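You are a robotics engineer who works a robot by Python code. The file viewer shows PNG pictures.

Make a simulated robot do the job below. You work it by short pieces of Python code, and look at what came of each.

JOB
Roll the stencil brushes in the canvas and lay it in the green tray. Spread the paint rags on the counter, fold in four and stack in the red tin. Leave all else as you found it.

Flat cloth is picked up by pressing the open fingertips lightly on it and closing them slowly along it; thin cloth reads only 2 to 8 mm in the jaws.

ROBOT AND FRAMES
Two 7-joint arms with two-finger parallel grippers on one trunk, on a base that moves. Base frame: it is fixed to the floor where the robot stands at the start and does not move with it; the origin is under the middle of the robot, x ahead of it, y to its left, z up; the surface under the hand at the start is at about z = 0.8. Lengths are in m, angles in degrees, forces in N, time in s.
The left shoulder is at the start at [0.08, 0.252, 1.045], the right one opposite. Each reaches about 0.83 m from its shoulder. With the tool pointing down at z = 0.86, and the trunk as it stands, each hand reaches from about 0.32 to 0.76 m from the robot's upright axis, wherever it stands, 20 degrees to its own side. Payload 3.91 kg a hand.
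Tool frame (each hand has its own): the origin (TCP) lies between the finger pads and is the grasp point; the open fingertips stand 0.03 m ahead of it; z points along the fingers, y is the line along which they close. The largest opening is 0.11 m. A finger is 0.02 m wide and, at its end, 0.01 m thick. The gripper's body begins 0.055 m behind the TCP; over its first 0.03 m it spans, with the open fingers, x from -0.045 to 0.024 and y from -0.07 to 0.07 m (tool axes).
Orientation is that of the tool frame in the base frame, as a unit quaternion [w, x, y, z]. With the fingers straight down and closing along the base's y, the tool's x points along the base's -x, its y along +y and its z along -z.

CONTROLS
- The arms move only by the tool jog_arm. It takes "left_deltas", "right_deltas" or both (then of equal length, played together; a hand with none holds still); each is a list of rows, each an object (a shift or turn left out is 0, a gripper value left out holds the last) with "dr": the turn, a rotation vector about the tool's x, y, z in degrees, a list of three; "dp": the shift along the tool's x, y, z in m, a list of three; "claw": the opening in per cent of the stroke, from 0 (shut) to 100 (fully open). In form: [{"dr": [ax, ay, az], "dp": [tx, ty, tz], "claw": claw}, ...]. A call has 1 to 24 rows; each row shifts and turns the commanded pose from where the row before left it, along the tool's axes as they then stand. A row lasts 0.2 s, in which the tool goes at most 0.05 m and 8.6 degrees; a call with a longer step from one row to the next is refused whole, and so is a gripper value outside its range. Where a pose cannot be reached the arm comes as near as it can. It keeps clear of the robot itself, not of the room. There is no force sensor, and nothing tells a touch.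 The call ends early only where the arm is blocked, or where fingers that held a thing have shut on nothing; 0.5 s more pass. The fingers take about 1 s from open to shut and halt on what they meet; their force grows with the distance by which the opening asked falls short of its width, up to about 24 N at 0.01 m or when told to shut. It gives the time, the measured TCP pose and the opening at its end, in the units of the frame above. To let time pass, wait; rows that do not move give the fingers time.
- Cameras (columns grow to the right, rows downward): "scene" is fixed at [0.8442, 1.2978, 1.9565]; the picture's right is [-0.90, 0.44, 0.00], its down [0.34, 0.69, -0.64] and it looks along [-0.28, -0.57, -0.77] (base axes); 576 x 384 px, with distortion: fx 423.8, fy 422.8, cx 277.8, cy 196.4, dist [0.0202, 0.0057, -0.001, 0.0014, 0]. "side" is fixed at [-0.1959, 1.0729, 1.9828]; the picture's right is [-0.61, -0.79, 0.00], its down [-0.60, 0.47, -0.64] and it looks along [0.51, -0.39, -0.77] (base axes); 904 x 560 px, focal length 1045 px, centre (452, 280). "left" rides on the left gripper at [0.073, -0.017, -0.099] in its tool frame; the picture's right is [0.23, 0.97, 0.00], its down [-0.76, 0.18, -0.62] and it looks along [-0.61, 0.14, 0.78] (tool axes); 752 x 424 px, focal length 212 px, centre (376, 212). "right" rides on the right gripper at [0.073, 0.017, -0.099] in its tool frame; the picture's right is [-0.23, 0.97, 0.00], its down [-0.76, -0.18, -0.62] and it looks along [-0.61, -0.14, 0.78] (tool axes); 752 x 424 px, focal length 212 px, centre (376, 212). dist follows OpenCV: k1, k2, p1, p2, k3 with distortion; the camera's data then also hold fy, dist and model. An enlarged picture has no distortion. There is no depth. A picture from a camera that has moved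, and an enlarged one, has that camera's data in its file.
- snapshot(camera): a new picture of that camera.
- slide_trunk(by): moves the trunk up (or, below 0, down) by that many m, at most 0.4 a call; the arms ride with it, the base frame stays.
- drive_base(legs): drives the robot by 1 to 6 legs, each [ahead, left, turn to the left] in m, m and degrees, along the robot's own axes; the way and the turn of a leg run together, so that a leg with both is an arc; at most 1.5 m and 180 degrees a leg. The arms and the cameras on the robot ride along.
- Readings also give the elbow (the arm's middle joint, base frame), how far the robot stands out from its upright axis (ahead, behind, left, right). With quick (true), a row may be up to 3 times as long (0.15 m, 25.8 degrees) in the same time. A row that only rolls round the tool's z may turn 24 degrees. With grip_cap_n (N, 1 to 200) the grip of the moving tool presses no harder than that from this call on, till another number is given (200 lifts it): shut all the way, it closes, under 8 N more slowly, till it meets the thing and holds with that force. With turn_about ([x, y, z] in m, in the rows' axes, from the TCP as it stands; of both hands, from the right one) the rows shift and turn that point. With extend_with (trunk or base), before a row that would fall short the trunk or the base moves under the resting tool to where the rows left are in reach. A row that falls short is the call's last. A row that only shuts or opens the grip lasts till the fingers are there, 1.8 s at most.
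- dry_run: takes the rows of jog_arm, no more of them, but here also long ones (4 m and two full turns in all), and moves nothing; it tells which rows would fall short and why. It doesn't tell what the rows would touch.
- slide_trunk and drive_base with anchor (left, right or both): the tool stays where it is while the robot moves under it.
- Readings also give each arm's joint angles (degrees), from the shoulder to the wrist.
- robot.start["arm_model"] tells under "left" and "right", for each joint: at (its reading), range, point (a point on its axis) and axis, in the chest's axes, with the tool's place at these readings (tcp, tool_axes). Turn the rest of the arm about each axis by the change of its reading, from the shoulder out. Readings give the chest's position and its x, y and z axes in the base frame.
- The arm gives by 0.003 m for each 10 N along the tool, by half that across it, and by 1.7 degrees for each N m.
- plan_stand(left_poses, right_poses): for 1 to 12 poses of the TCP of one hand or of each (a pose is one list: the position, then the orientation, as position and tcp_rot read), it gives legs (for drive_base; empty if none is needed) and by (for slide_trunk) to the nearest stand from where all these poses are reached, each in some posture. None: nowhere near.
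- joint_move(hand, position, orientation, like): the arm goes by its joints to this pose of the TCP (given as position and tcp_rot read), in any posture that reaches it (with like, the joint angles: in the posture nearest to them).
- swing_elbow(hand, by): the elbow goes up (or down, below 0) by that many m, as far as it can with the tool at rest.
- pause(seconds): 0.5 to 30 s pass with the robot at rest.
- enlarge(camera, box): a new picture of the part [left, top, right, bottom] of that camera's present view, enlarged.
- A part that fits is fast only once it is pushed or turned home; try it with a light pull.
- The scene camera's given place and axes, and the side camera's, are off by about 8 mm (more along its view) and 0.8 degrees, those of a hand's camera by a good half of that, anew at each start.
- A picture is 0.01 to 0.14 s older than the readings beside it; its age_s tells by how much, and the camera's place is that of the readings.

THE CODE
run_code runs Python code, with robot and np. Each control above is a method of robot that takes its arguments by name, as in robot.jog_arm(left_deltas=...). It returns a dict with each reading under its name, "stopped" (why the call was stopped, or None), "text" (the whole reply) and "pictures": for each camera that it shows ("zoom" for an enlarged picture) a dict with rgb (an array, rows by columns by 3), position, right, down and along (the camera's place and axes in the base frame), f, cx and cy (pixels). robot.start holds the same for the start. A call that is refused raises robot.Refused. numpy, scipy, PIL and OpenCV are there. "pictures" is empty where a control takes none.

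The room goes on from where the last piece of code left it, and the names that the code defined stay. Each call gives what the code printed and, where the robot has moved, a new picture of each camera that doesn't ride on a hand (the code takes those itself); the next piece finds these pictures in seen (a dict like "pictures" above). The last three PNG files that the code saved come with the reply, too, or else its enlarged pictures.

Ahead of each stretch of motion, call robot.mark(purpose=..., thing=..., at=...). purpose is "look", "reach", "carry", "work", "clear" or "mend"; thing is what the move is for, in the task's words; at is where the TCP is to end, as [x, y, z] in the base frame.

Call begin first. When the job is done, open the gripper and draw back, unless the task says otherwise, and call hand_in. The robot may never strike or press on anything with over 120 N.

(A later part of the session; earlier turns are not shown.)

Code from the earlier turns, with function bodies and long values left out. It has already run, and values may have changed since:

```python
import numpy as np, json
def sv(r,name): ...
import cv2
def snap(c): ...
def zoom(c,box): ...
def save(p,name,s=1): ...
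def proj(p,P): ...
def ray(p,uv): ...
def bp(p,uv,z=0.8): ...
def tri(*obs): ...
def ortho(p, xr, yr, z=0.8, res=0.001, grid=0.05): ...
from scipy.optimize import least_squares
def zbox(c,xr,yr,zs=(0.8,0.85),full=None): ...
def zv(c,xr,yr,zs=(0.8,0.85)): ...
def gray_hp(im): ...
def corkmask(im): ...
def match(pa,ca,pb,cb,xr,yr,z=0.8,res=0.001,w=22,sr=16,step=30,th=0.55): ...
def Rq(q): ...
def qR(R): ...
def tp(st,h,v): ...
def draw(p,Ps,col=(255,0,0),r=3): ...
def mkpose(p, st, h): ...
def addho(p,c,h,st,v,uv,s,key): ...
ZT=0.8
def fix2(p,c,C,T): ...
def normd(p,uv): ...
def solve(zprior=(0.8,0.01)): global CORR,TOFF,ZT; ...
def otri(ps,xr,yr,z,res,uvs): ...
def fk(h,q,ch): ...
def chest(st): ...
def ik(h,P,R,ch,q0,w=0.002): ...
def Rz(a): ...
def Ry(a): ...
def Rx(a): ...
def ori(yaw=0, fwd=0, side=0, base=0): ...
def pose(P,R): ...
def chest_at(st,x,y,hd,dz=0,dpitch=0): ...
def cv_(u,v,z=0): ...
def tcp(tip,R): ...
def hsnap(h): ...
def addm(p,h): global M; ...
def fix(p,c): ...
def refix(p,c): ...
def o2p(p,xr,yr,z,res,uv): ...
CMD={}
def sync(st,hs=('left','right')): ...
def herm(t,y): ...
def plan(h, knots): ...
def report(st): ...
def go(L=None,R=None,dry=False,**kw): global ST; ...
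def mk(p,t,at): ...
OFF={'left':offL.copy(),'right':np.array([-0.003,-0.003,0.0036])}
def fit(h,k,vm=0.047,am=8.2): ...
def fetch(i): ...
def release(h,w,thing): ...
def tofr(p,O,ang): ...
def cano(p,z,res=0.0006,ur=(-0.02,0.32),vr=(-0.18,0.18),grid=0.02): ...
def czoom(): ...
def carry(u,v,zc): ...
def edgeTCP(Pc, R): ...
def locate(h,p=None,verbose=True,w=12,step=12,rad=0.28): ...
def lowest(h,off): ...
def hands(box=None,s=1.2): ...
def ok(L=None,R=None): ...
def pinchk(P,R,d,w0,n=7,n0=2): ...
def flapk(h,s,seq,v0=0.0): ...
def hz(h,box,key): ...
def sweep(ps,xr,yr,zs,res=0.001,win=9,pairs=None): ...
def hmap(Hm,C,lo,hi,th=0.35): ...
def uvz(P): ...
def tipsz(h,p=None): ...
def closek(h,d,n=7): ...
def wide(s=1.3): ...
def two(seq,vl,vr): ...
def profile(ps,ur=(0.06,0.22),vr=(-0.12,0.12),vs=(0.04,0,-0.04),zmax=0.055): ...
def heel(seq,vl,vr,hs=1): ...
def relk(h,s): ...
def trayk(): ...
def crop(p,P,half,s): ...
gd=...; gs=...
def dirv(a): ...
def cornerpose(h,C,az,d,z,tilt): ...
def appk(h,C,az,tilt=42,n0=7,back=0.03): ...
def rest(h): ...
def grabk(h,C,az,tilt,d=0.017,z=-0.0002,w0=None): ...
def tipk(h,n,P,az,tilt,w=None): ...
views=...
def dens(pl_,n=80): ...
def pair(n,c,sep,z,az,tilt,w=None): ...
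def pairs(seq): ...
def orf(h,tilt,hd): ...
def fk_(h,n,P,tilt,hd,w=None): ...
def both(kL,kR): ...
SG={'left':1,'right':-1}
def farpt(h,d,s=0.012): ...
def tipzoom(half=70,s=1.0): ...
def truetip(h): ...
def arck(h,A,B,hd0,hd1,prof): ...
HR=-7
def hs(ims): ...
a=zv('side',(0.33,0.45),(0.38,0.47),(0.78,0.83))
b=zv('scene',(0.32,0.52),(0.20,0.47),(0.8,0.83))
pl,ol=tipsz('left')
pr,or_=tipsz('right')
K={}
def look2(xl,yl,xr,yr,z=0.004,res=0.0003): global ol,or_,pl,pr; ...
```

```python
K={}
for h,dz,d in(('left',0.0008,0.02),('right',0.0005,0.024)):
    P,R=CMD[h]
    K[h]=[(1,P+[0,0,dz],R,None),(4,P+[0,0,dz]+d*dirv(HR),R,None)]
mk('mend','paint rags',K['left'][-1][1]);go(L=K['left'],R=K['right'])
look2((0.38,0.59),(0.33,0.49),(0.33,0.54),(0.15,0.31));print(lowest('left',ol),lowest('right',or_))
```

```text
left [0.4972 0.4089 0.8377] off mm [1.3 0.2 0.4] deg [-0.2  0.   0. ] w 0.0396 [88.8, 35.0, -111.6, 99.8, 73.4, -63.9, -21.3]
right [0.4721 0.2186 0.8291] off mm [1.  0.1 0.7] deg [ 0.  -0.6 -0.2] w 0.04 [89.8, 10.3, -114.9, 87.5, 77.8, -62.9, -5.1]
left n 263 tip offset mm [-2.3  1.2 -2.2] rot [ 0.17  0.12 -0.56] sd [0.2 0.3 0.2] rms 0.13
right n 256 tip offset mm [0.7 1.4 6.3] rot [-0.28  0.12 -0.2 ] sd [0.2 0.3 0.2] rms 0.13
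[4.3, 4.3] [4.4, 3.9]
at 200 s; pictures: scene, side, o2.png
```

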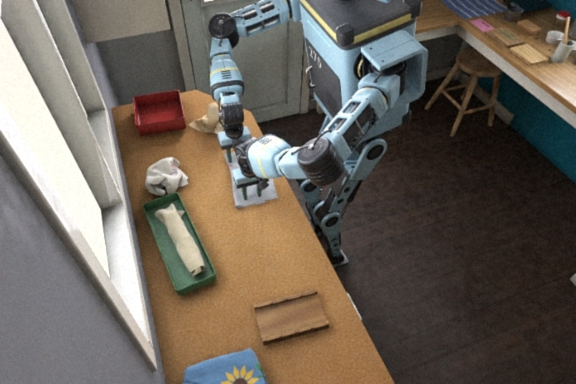

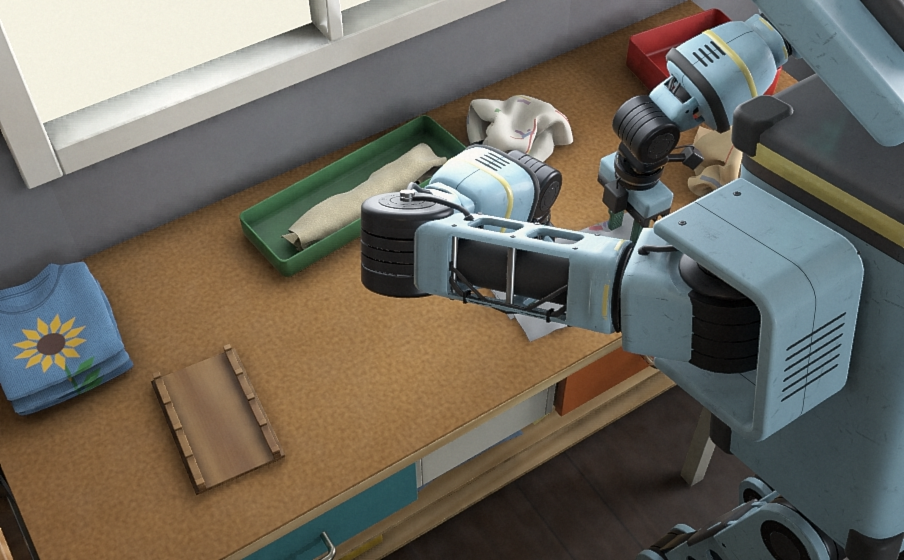

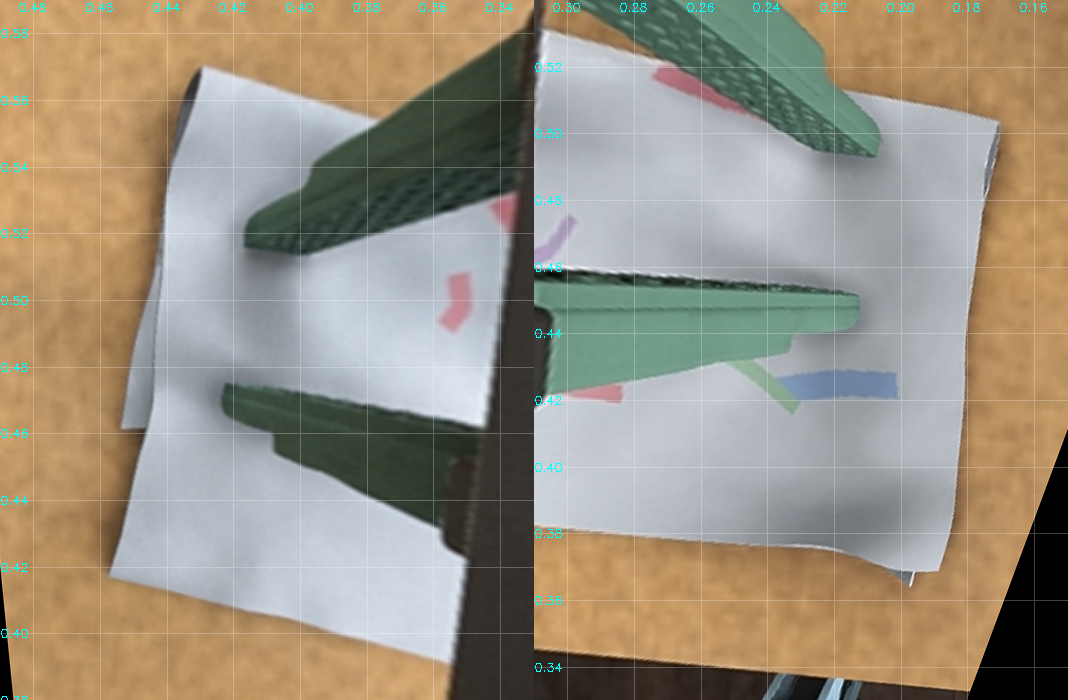

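```python
P,R=CMD['left'];dz=0.0008
L=[(1,P+[0,0,dz],R,None),(4,P+[0,0,dz]+0.022*dirv(-8),R,None)]
mk('mend','paint rags',L[-1][1]);go(L=L)
look2((0.39,0.60),(0.33,0.49),(0.33,0.54),(0.15,0.31));print(lowest('left',ol),lowest('right',or_))
```

```text
left [0.5195 0.4062 0.8389] off mm [1.8 0.6 0.8] deg [-0.2  0.   0. ] w 0.0396 [88.7, 33.4, -110.3, 94.8, 75.8, -64.0, -25.3]
right [0.4722 0.2185 0.829 ] off mm [1.1 0.  0.6] deg [ 0.  -0.6 -0.2] w 0.04 [89.8, 10.3, -114.9, 87.5, 77.7, -62.9, -5.1]
left n 251 tip offset mm [-1.9  1.4 -2.4] rot [ 0.25  0.05 -0.56] sd [0.2 0.2 0.2] rms 0.12
right n 256 tip offset mm [0.7 1.3 6.3] rot [-0.27  0.11 -0.2 ] sd [0.2 0.3 0.2] rms 0.13
[5.3, 5.3] [4.3, 3.8]
at 202 s; pictures: scene, side, o2.png
```

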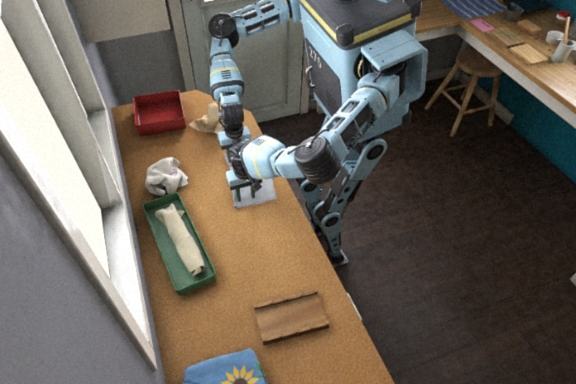

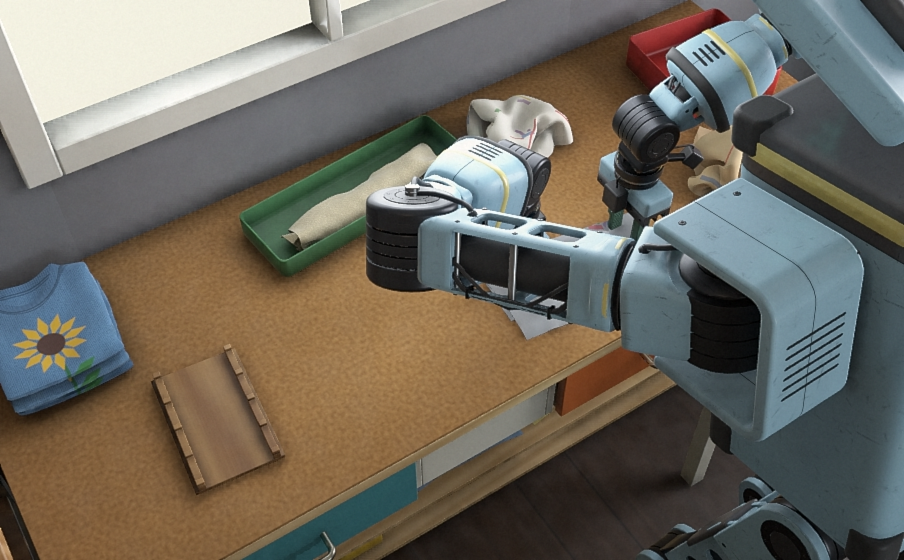

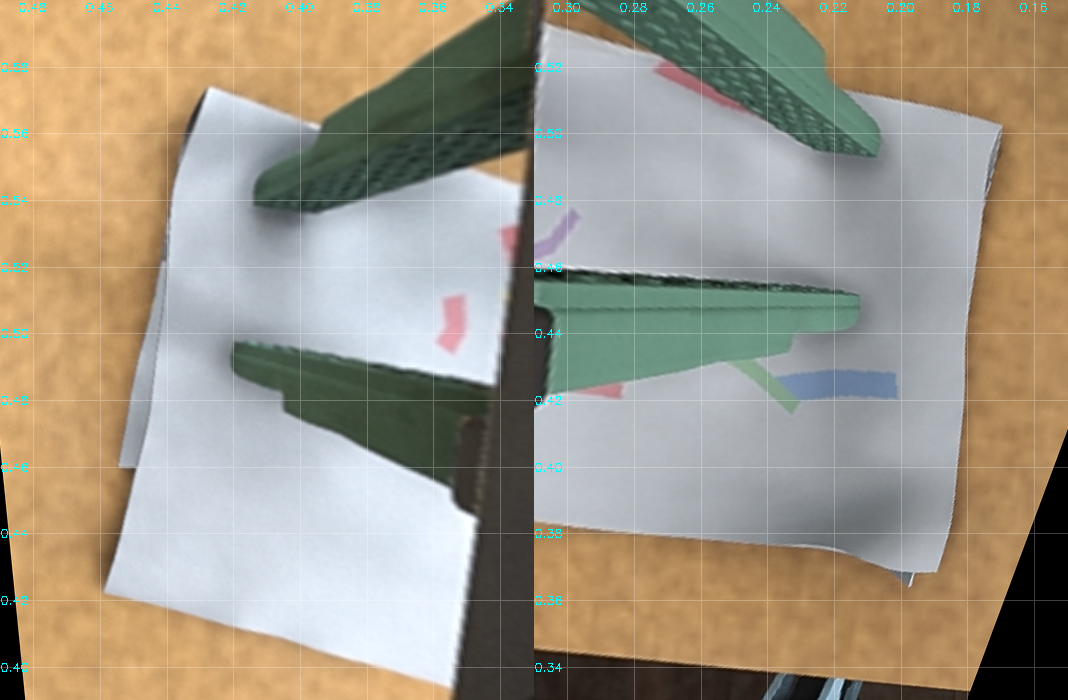

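```python
P,R=CMD['left'];u=dirv(-8)
L=[(3,P+[0,0,0.002]-0.022*u,R,None),(2,P+[0,0,-0.003]-0.024*u,R,None),(5,P+[0,0,-0.003]-0.066*u,R,None),(1,P+[0,0,-0.0007]-0.066*u,R,None),(1,None,None,None),(5,P+[0,0,-0.0007]-0.036*u,R,None)]
mk('mend','paint rags',L[-1][1]);go(L=L)
look2((0.36,0.57),(0.33,0.49),(0.33,0.54),(0.15,0.31));print(lowest('left',ol),lowest('right',or_))
```

```text
left [0.4837 0.4121 0.8383] off mm [1.6 1.4 0.9] deg [-0.1 -0.1  0.1] w 0.0396 [88.4, 36.3, -111.7, 102.9, 71.5, -64.3, -19.0]
right [0.4722 0.2185 0.829 ] off mm [1.1 0.  0.6] deg [ 0.  -0.6 -0.2] w 0.04 [89.7, 10.3, -115.0, 87.5, 77.7, -62.8, -5.1]
left n 283 tip offset mm [-2.4  0.8 -2. ] rot [ 0.16  0.19 -0.57] sd [0.2 0.3 0.2] rms 0.11
right n 257 tip offset mm [0.7 1.4 6.3] rot [-0.27  0.12 -0.2 ] sd [0.2 0.3 0.2] rms 0.12
[5.0, 5.1] [4.3, 3.8]
at 206 s; pictures: scene, side, o2.png
```

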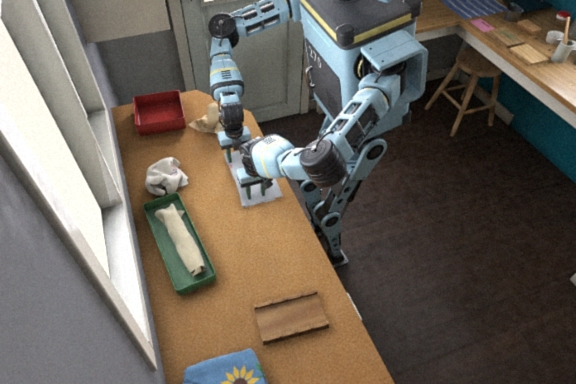

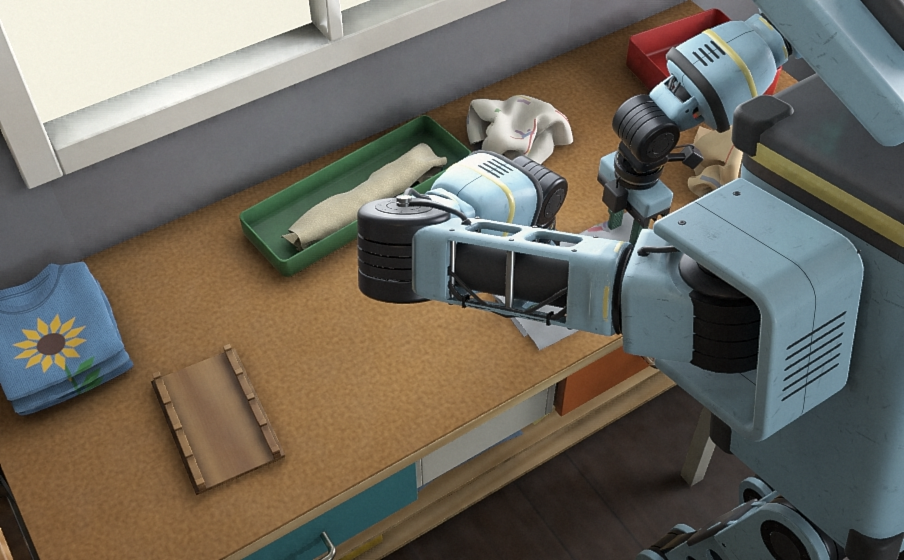

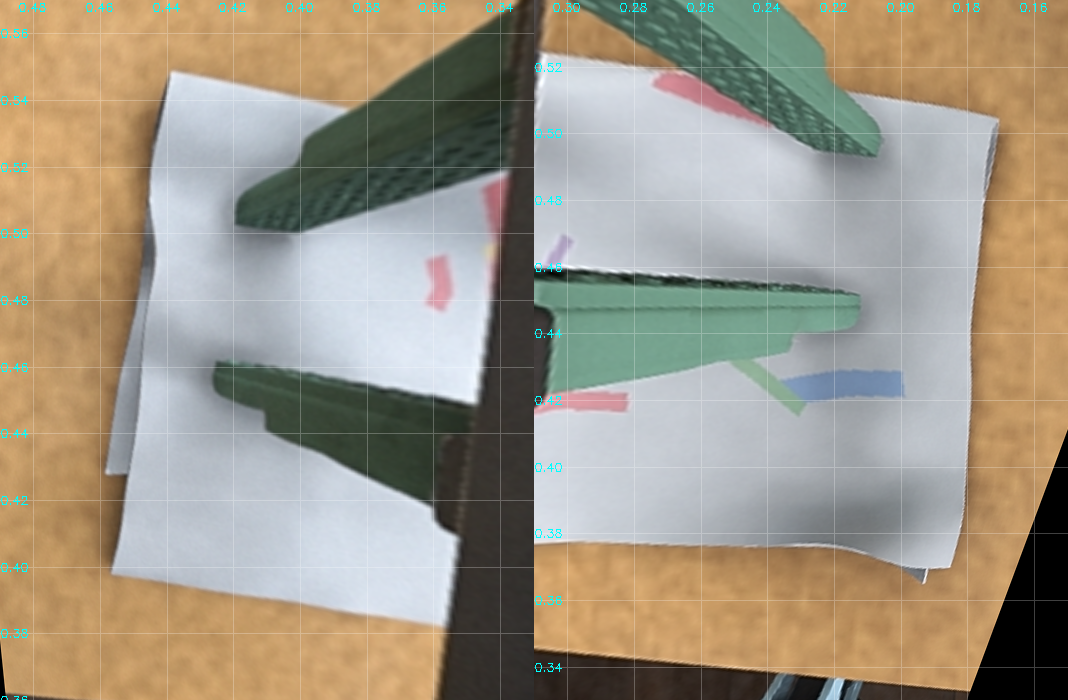

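```python
P,R=CMD['left'];u=dirv(-8);v=dirv(82)
L=[(1,P+[0,0,0.006]-0.004*u,R,None),(3,P+[0,0,0.007]-0.058*u-0.004*v,R,None),(2,P+[0,0,-0.0001]-0.062*u-0.004*v,R,None),(9,P+[0,0,0.0001]+0.008*u-0.002*v,R,None)]
mk('mend','paint rags',L[-1][1]);go(L=L)
look2((0.37,0.58),(0.33,0.49),(0.33,0.54),(0.15,0.31));print(lowest('left',ol),lowest('right',or_))
```

```text
left [0.4914 0.4081 0.8384] off mm [1.7 0.5 0.9] deg [-0.1 -0.1  0. ] w 0.0396 [88.5, 35.4, -111.2, 101.2, 72.4, -64.4, -20.1]
right [0.4721 0.2186 0.8289] off mm [1.  0.1 0.5] deg [ 0.  -0.6 -0.2] w 0.04 [89.8, 10.3, -114.9, 87.6, 77.6, -62.9, -5.0]
left n 238 tip offset mm [-2.3  0.9 -2.2] rot [ 0.16  0.16 -0.56] sd [0.2 0.3 0.2] rms 0.13
right n 259 tip offset mm [0.7 1.3 6.4] rot [-0.26  0.13 -0.18] sd [0.2 0.3 0.2] rms 0.13
[5.0, 5.1] [4.3, 3.8]
at 209 s; pictures: scene, side, o2.png
```

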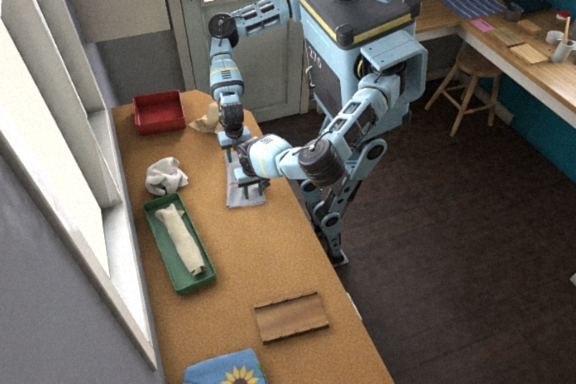

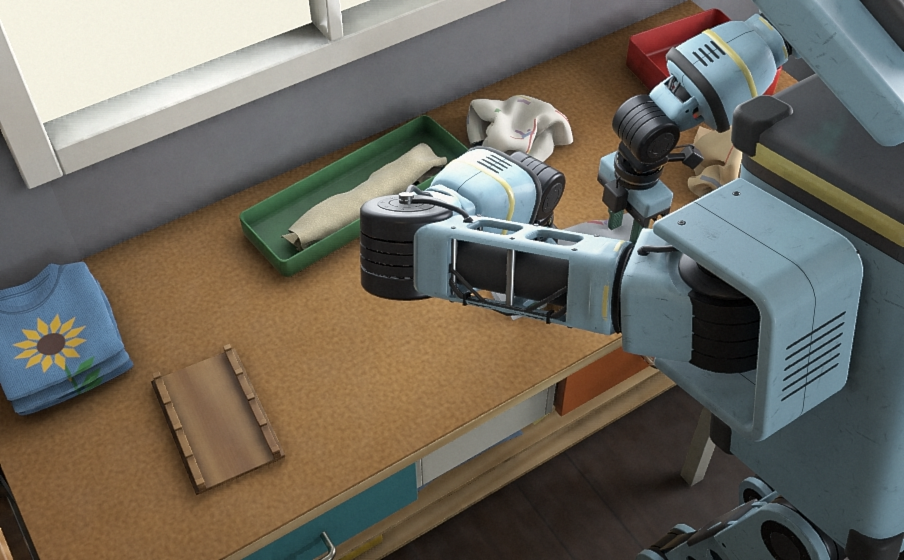

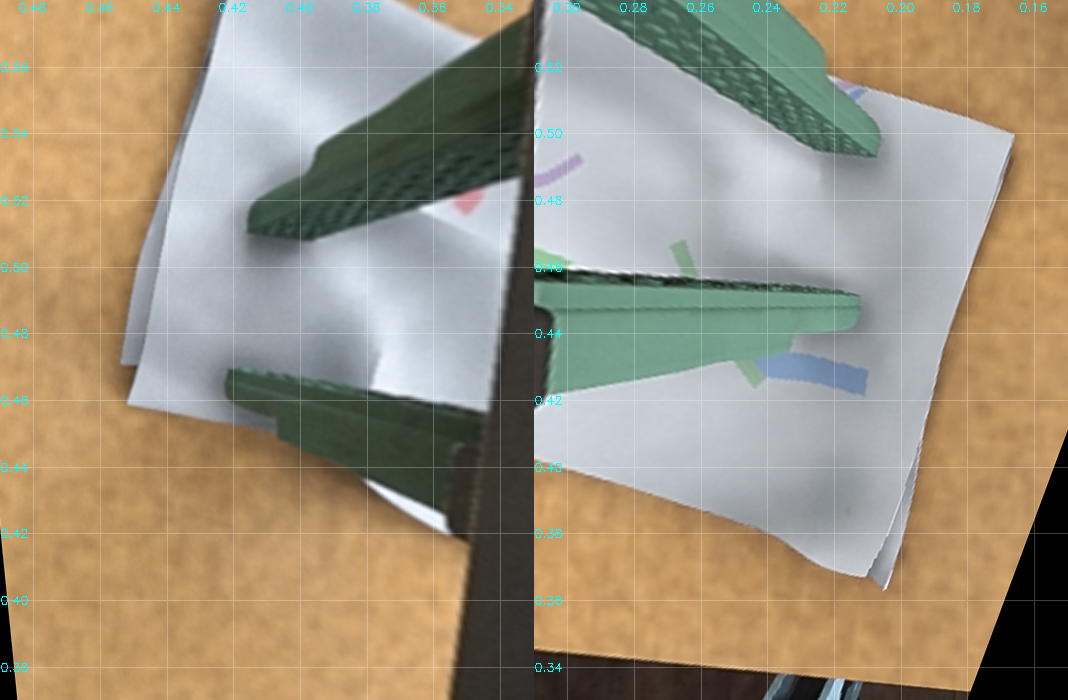

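```python
L=[(3,CMD['left'][0]+[0.003,0.0,0.06],CMD['left'][1],None)]
R=[(3,CMD['right'][0]+[-0.005,0.0,0.06],CMD['right'][1],None)]
mk('clear','paint rags',L[-1][1]);go(L=L,R=R)
look2((0.36,0.64),(0.25,0.49),(0.33,0.61),(0.14,0.38),res=0.0004)
p=zv('scene',(0.32,0.62),(0.15,0.47),(0.8,0.83))
save(ortho(p,(0.32,0.64),(0.12,0.50),ZT+0.005,0.0005,0.02),'o')
```

```text
left [0.4937 0.4078 0.898 ] off mm [1.  0.2 0.5] deg [-0.1 -0.1  0. ] w 0.0396 [94.7, 37.8, -109.1, 106.7, 77.4, -69.4, -19.9]
right [0.4665 0.2179 0.8891] off mm [ 0.4 -0.6  0.7] deg [ 0.  -0.6 -0.2] w 0.04 [95.3, 13.1, -111.4, 95.4, 80.7, -67.9, -2.6]
left n 393 tip offset mm [-1.5  0.5 -2.7] rot [ 0.14  0.15 -0.48] sd [0.2 0.2 0.2] rms 0.13
right n 431 tip offset mm [0.6 1.  6.1] rot [-0.28  0.09 -0.15] sd [0.2 0.2 0.1] rms 0.15
at 210 s; pictures: scene, side, o2.png, o.png
```

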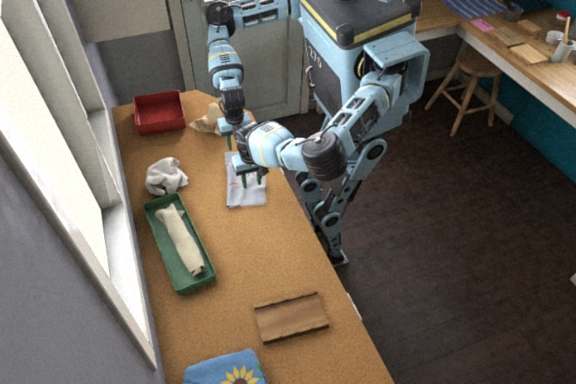

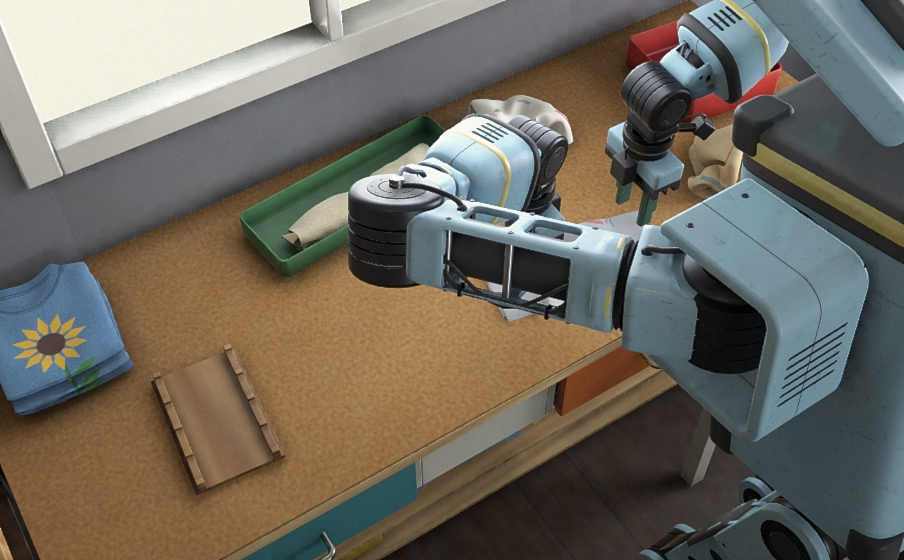

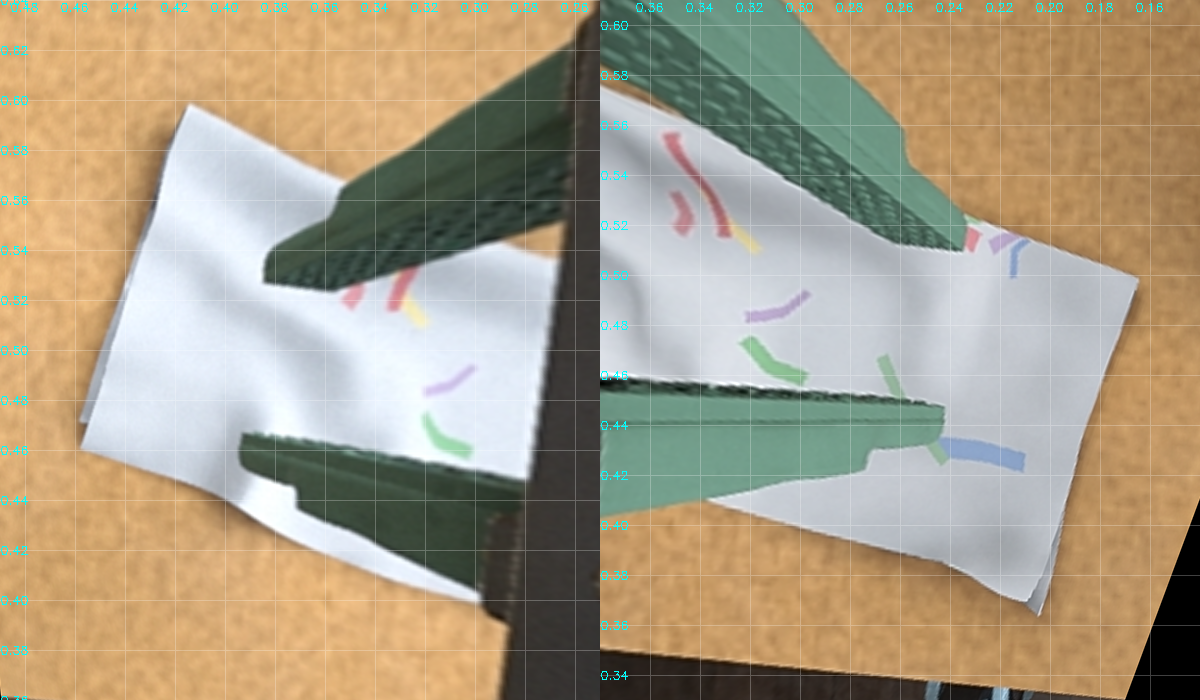

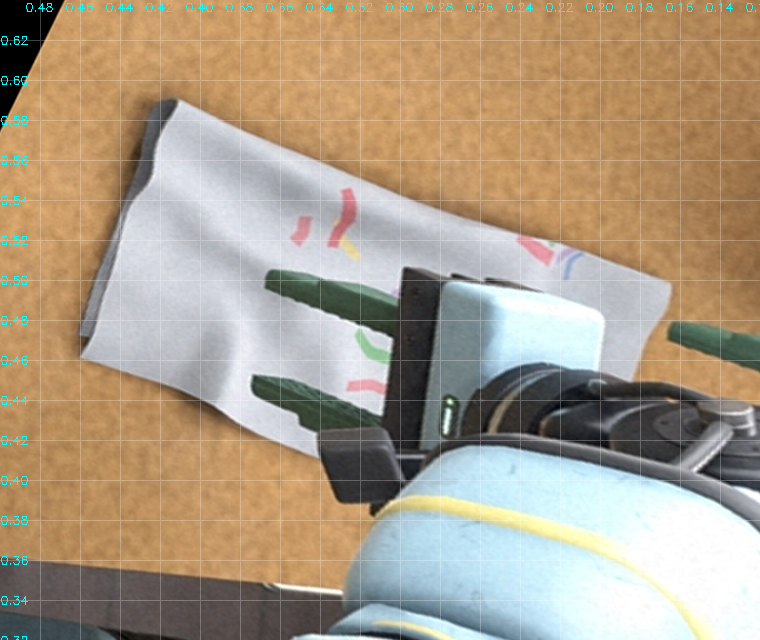

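```python
views((0.54,0.78),(-0.27,-0.03),(0.8,0.87));tS,tD=gs,gd
print(gs['rgb'].shape,gd['rgb'].shape)
hands()
```

```text
(384, 576, 3) (560, 904, 3)
at 210 s; pictures: g.png, hands.png
```

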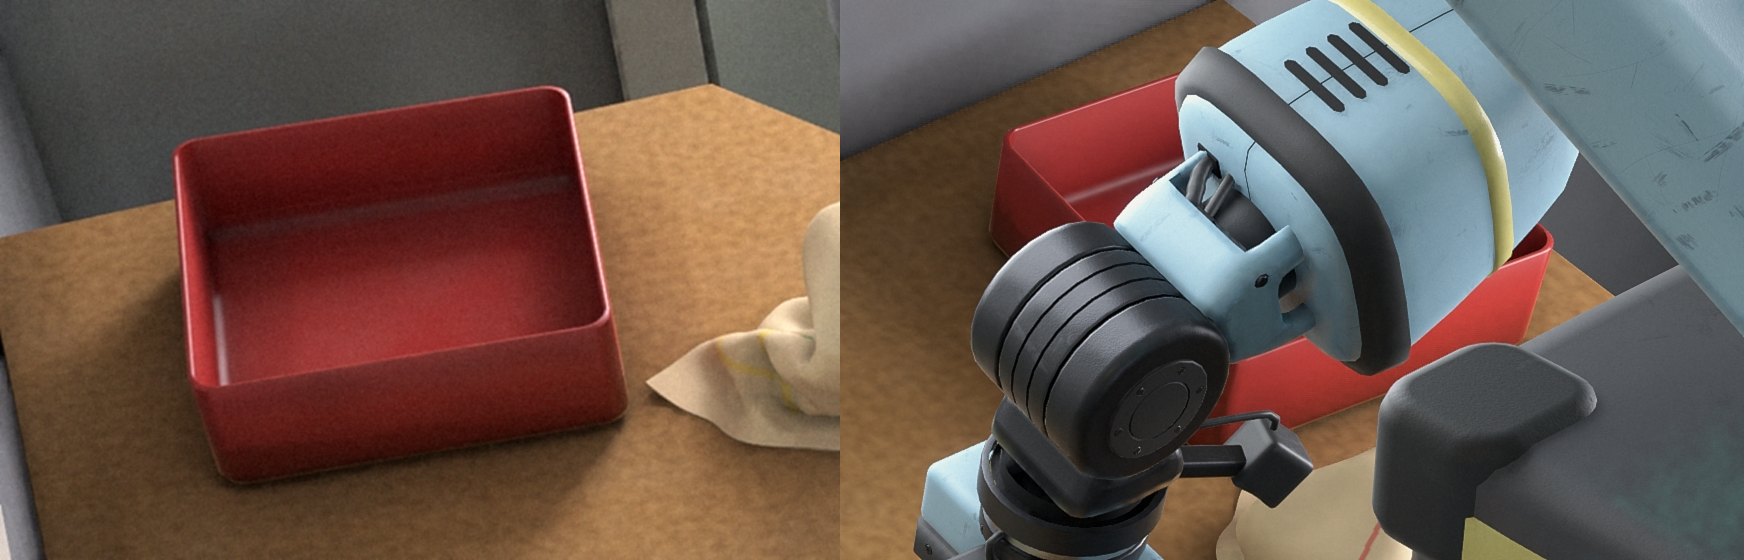

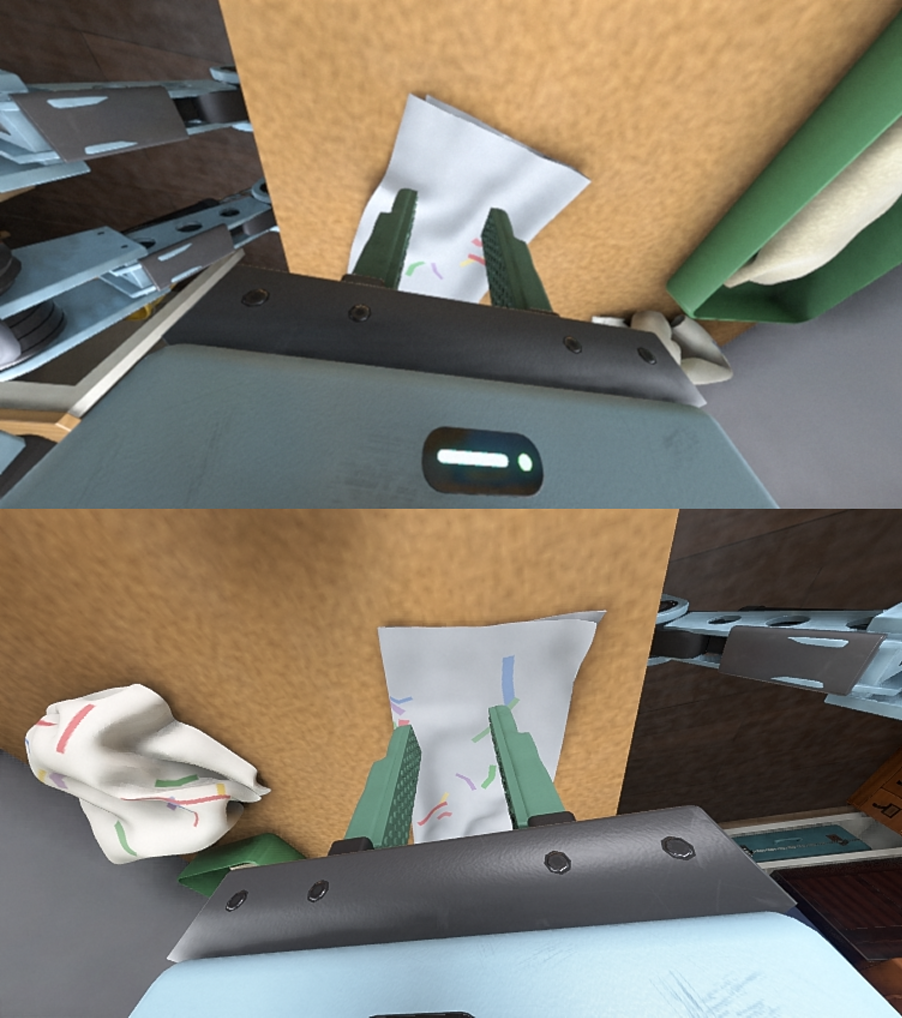

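```python
s=576/840
# rim edge points (scene zoom, shown px) : near-camera side(+y), far side(-y), left(+x), right(-x); bottom edge of +y side
E={'+y':[(260,381),(400,358),(560,331)],'-y':[(230,132),(380,109),(520,88)],'+x':[(176,190),(183,280),(190,360)],'-x':[(574,115),(591,205),(606,290)]}
Bt=[(270,481),(430,452),(590,425)]
Ed={'+x':[(1060,114),(1150,83)],'+y':[(1020,156),(1070,210)],'-x':[(1520,263),(1250,353)]}
def res(x):
    c=x[:2];a=x[2];hx,hy,H=x[3:6];u=dirv(a)[:2];v=dirv(a+90)[:2];r=[]
    def e(k,P):
        d=P[:2]-c
        return {'+x':d@u-hx,'-x':-d@u-hx,'+y':d@v-hy,'-y':-d@v-hy}[k]
    for k,pts in E.items():
        for q in pts: r.append(e(k,bp(tS,(q[0]*s,q[1]*s),ZT+H)))
    for k,pts in Ed.items():
        for q in pts: r.append(e(k,bp(tD,(q[0]-840,q[1]),ZT+H)))
    for q in Bt: r.append(0.5*(e('+y',bp(tS,(q[0]*s,q[1]*s),ZT+0.002))))
    return np.array(r)
sol=least_squares(res,[0.66,-0.145,-11,0.09,0.09,0.06]);print(sol.x,np.round(sol.fun*1000,1))
TIN=sol.x.copy()
save(ortho(tS,(0.52,0.80),(-0.28,0.0),ZT+TIN[5],0.0004,0.02),'o')
```

```text
[  0.657283    -0.1405313  -11.69580666   0.09335868   0.09406996
   0.0597094 ] [ 0.4  0.  -0.9 -0.4  0.1  0.3  0.8  0.5 -0.1  0.5  0.7  0.3 -0.9 -0.2
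  0.   1.2  1.3 -2.8  0.2 -0.7 -1. ]
at 210 s; pictures: o.png
```

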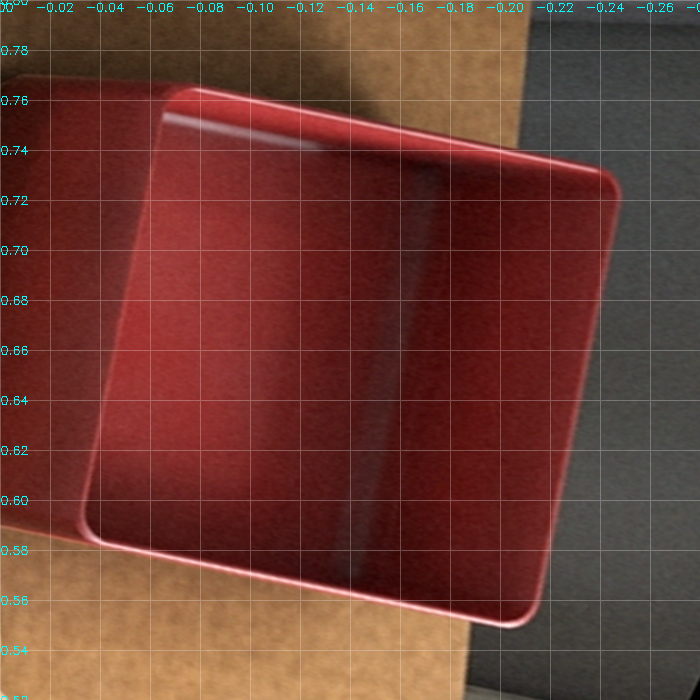

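```python
def orq(h,tilt,hd,sp): return ori(-90*SG[h],tilt,-SG[h]*sp,hd)
def qk(h,n,c,sep,z,tilt,hd,sp=14,w=None):
    # fingertip centre at c +- sep/2 across heading hd
    R=orq(h,tilt,hd,sp);P=np.array([c[0],c[1],ZT+z])+SG[h]*sep/2*dirv(hd+90)
    return (n,tcp(P,R)-OFF[h],R,w)
def qs(seq):
    return both(*[[qk(h,*a) for a in seq] for h in SG])
Mf=np.array([0.541,0.295]);Mn=np.array([0.413,0.3355])
C2=(Mf+Mn)/2;H2=np.degrees(np.arctan2(*(Mf-Mn)[::-1]))-90;SEP=0.100;print(C2,H2,np.linalg.norm(Mf-Mn))
L,R=qs([(5,C2+[0.0,0.0],0.16,0.06,0,-55,10,0.05),(5,C2,0.11,0.045,0,H2+10,14),(3,C2,SEP,0.02,0,H2,14)])
print([k[0] for k in L]);print(robot.dry_run(left_deltas=plan('left',L)[0],right_deltas=plan('right',R)[0])['text'])
```

```text
[0.477   0.31525] -107.55769684484872 0.13425442264595985
[7, 6, 3]
every row is in reach
at 210 s; pictures: scene, side
```

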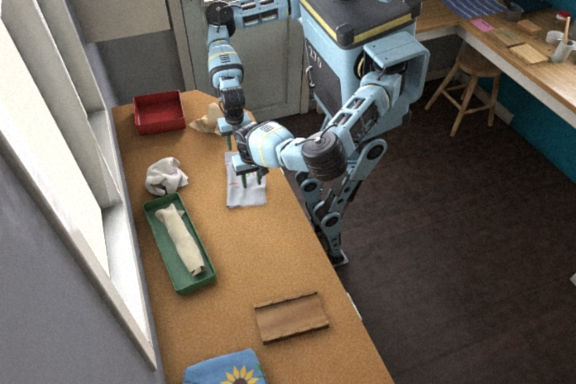

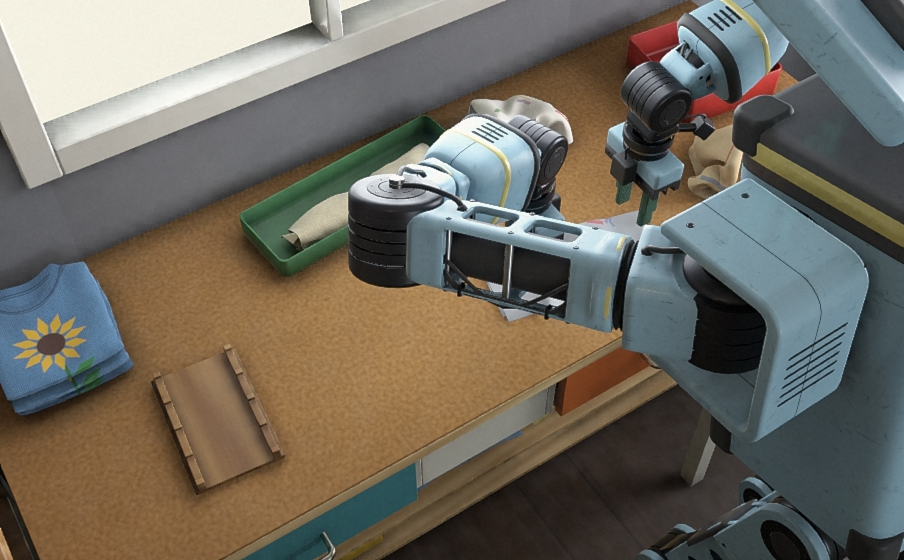

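```python
mk('reach','paint rags',L[-1][1]);go(L=L,R=R)
look2((0.44,0.62),(0.20,0.42),(0.34,0.52),(0.22,0.44),res=0.0003);print(lowest('left',ol),lowest('right',or_));hands()
```

```text
left [0.5353 0.2988 0.8532] off mm [1.4 1.  0.9] deg [ 0.  -0.1  0. ] w 0.0495 [87.4, 10.6, -105.8, 67.2, 94.1, -77.9, -135.8]
right [0.4232 0.3319 0.8446] off mm [2.3 0.3 0.5] deg [-0.2 -0.2 -0.2] w 0.0495 [77.8, -4.0, -104.4, 88.5, 52.8, -83.2, 112.9]
left n 353 tip offset mm [ 0.7  1.5 -3.5] rot [ 0.14 -0.95 -0.52] sd [0.1 0.1 0.1] rms 0.15
right n 348 tip offset mm [ 1.4 -1.   5.7] rot [ 0.02  0.11 -0.29] sd [0.1 0.1 0.1] rms 0.11
[17.0, 16.9] [17.6, 17.5]
at 213 s; pictures: scene, side, o2.png, hands.png
```

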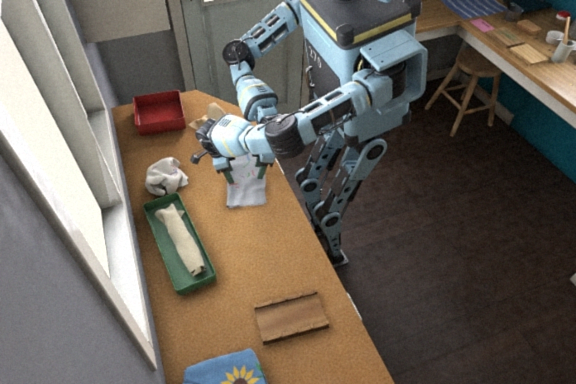

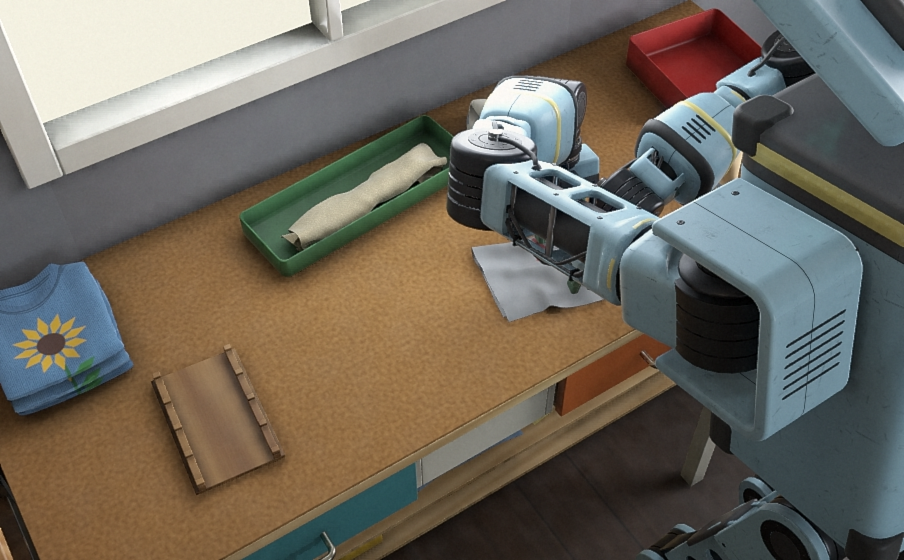

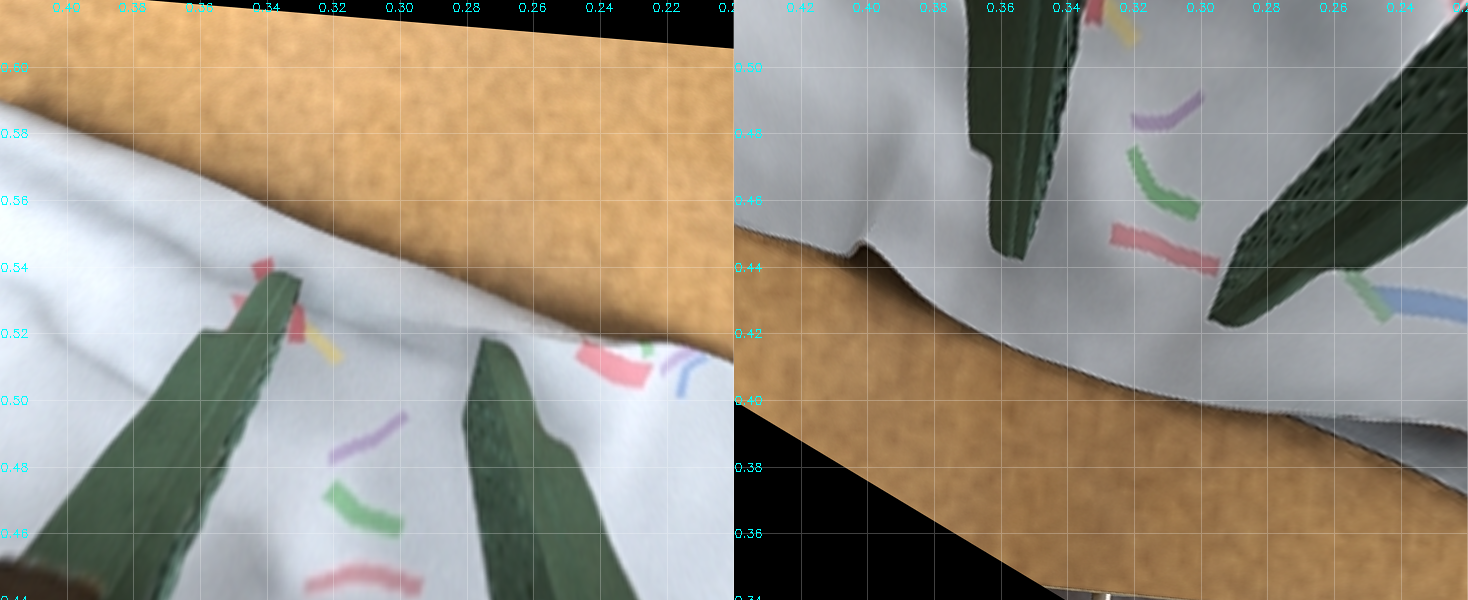

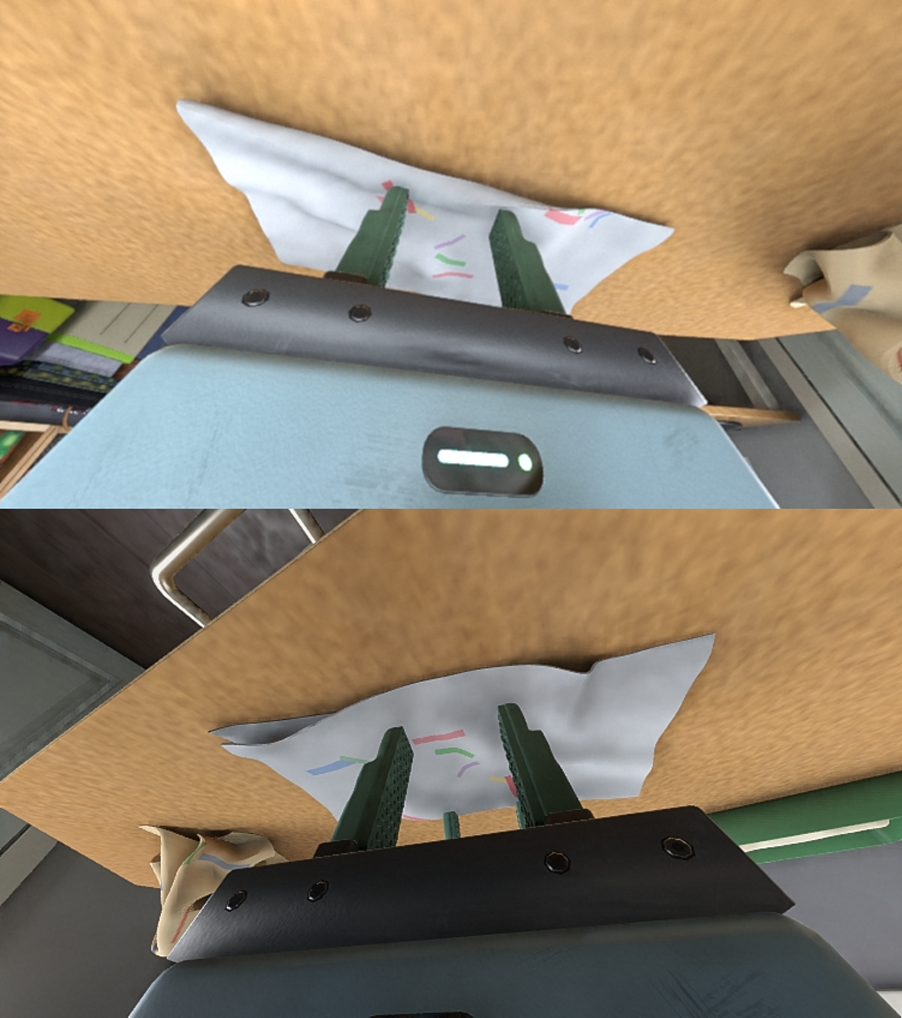

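```python
OFF['left']=ol.copy();OFF['right']=or_.copy()
v2=dirv(H2+90)[:2]
Cp=C2+0.004*v2+0.0008*dirv(H2+180)[:2];SEP=0.086;zc=0.01*np.sin(np.radians(14))-0.0006
K={}
for h in SG:
    _,P,R,_=qk(h,0,Cp,SEP,zc,0,H2,14)
    K[h]=[(2,P+[0,0,0.009],R,0.052)]+pinchk(P,R,np.zeros(3),0.052,n=10,n0=2)
if ok(K['left'],K['right']):
    mk('reach','paint rags',K['left'][-2][1]);go(L=K['left'],R=K['right']);hands();tipzoom(100)
```

```text
left [0.5292 0.2977 0.8393] off mm [ 1.  -0.5  3.6] deg [-0.3 -0.4 -0.3] w 0.0097 [86.5, 10.5, -107.0, 67.4, 93.7, -75.9, -135.5]
right [0.4335 0.3319 0.8302] off mm [1.7 0.9 3.8] deg [ 0.3 -0.7 -0. ] w 0.0029 [77.1, -4.4, -105.3, 85.2, 52.0, -80.4, 111.3]
at 219 s; pictures: scene, side, hands.png, tips.png
```

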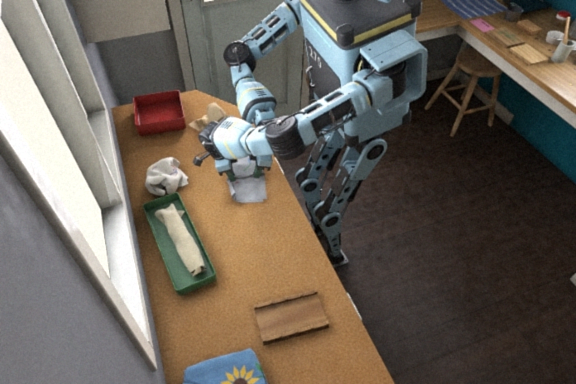

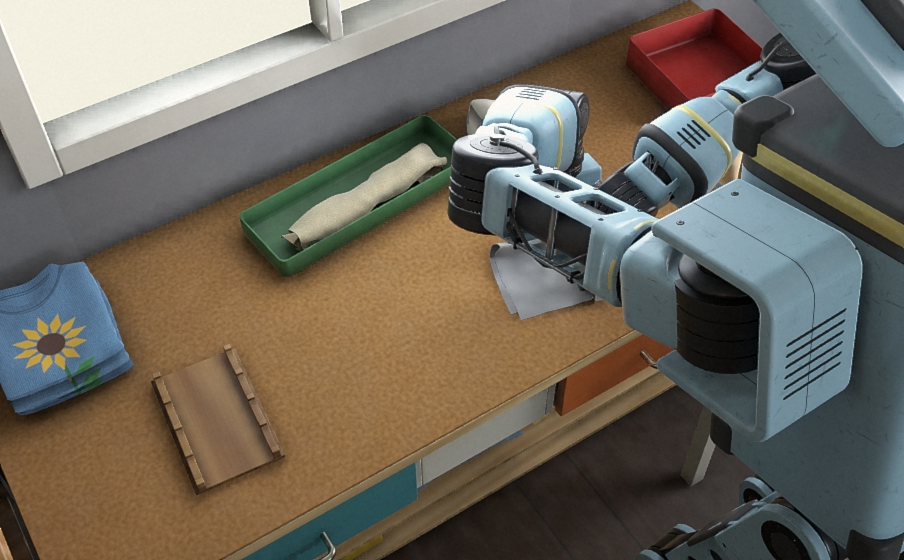

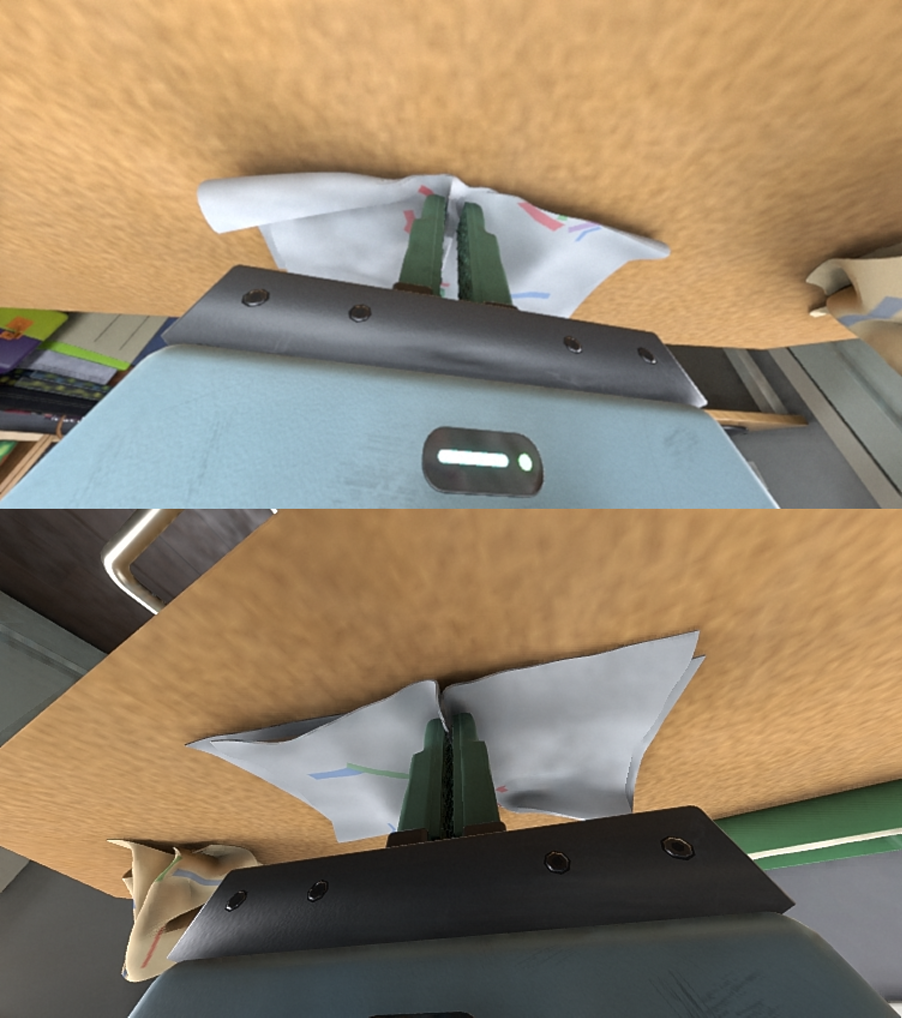

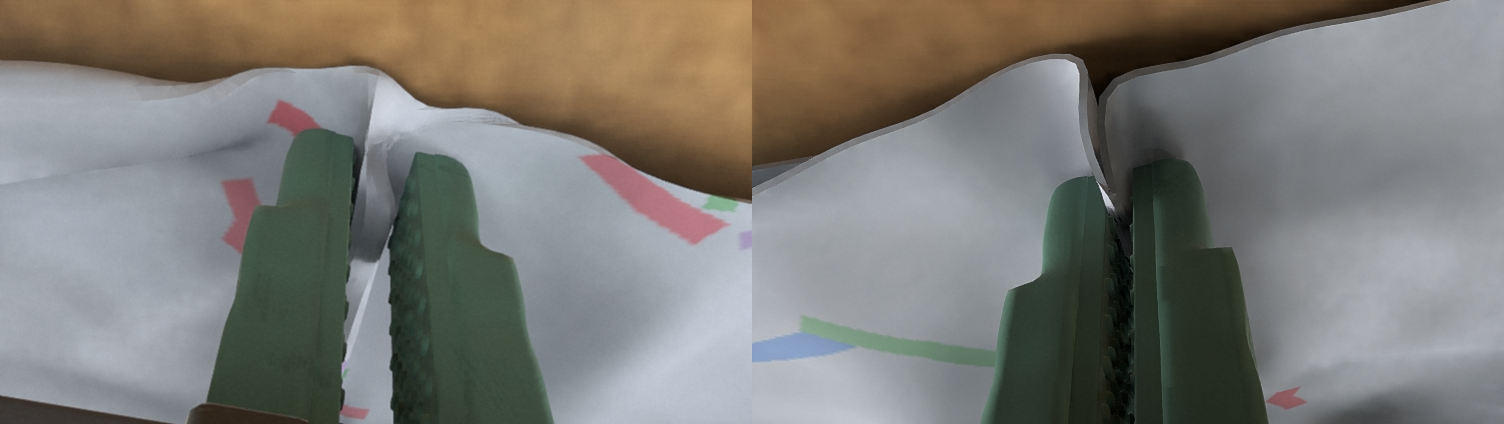

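```python
L,R=qs([(2,Cp,SEP,0.015,0,H2,14),(4,Cp,SEP+0.002,0.075,0,H2,14)])
mk('work','paint rags',L[-1][1]);go(L=L,R=R);hands();views((0.38,0.6),(0.2,0.44),(0.8,0.9))
```

```text
left [0.5286 0.2983 0.9095] off mm [-0.6  0.4  0.7] deg [ 0.1 -0.2 -0.3] w 0.0022 [93.4, 13.7, -104.7, 75.7, 97.0, -81.0, -131.6]
right [0.4327 0.3306 0.9007] off mm [ 1.9 -0.7  1.1] deg [ 0.1 -0.4 -0.2] w 0.0029 [83.1, -2.8, -100.1, 93.2, 57.5, -87.5, 112.8]
at 221 s; pictures: scene, side, hands.png, g.png
```

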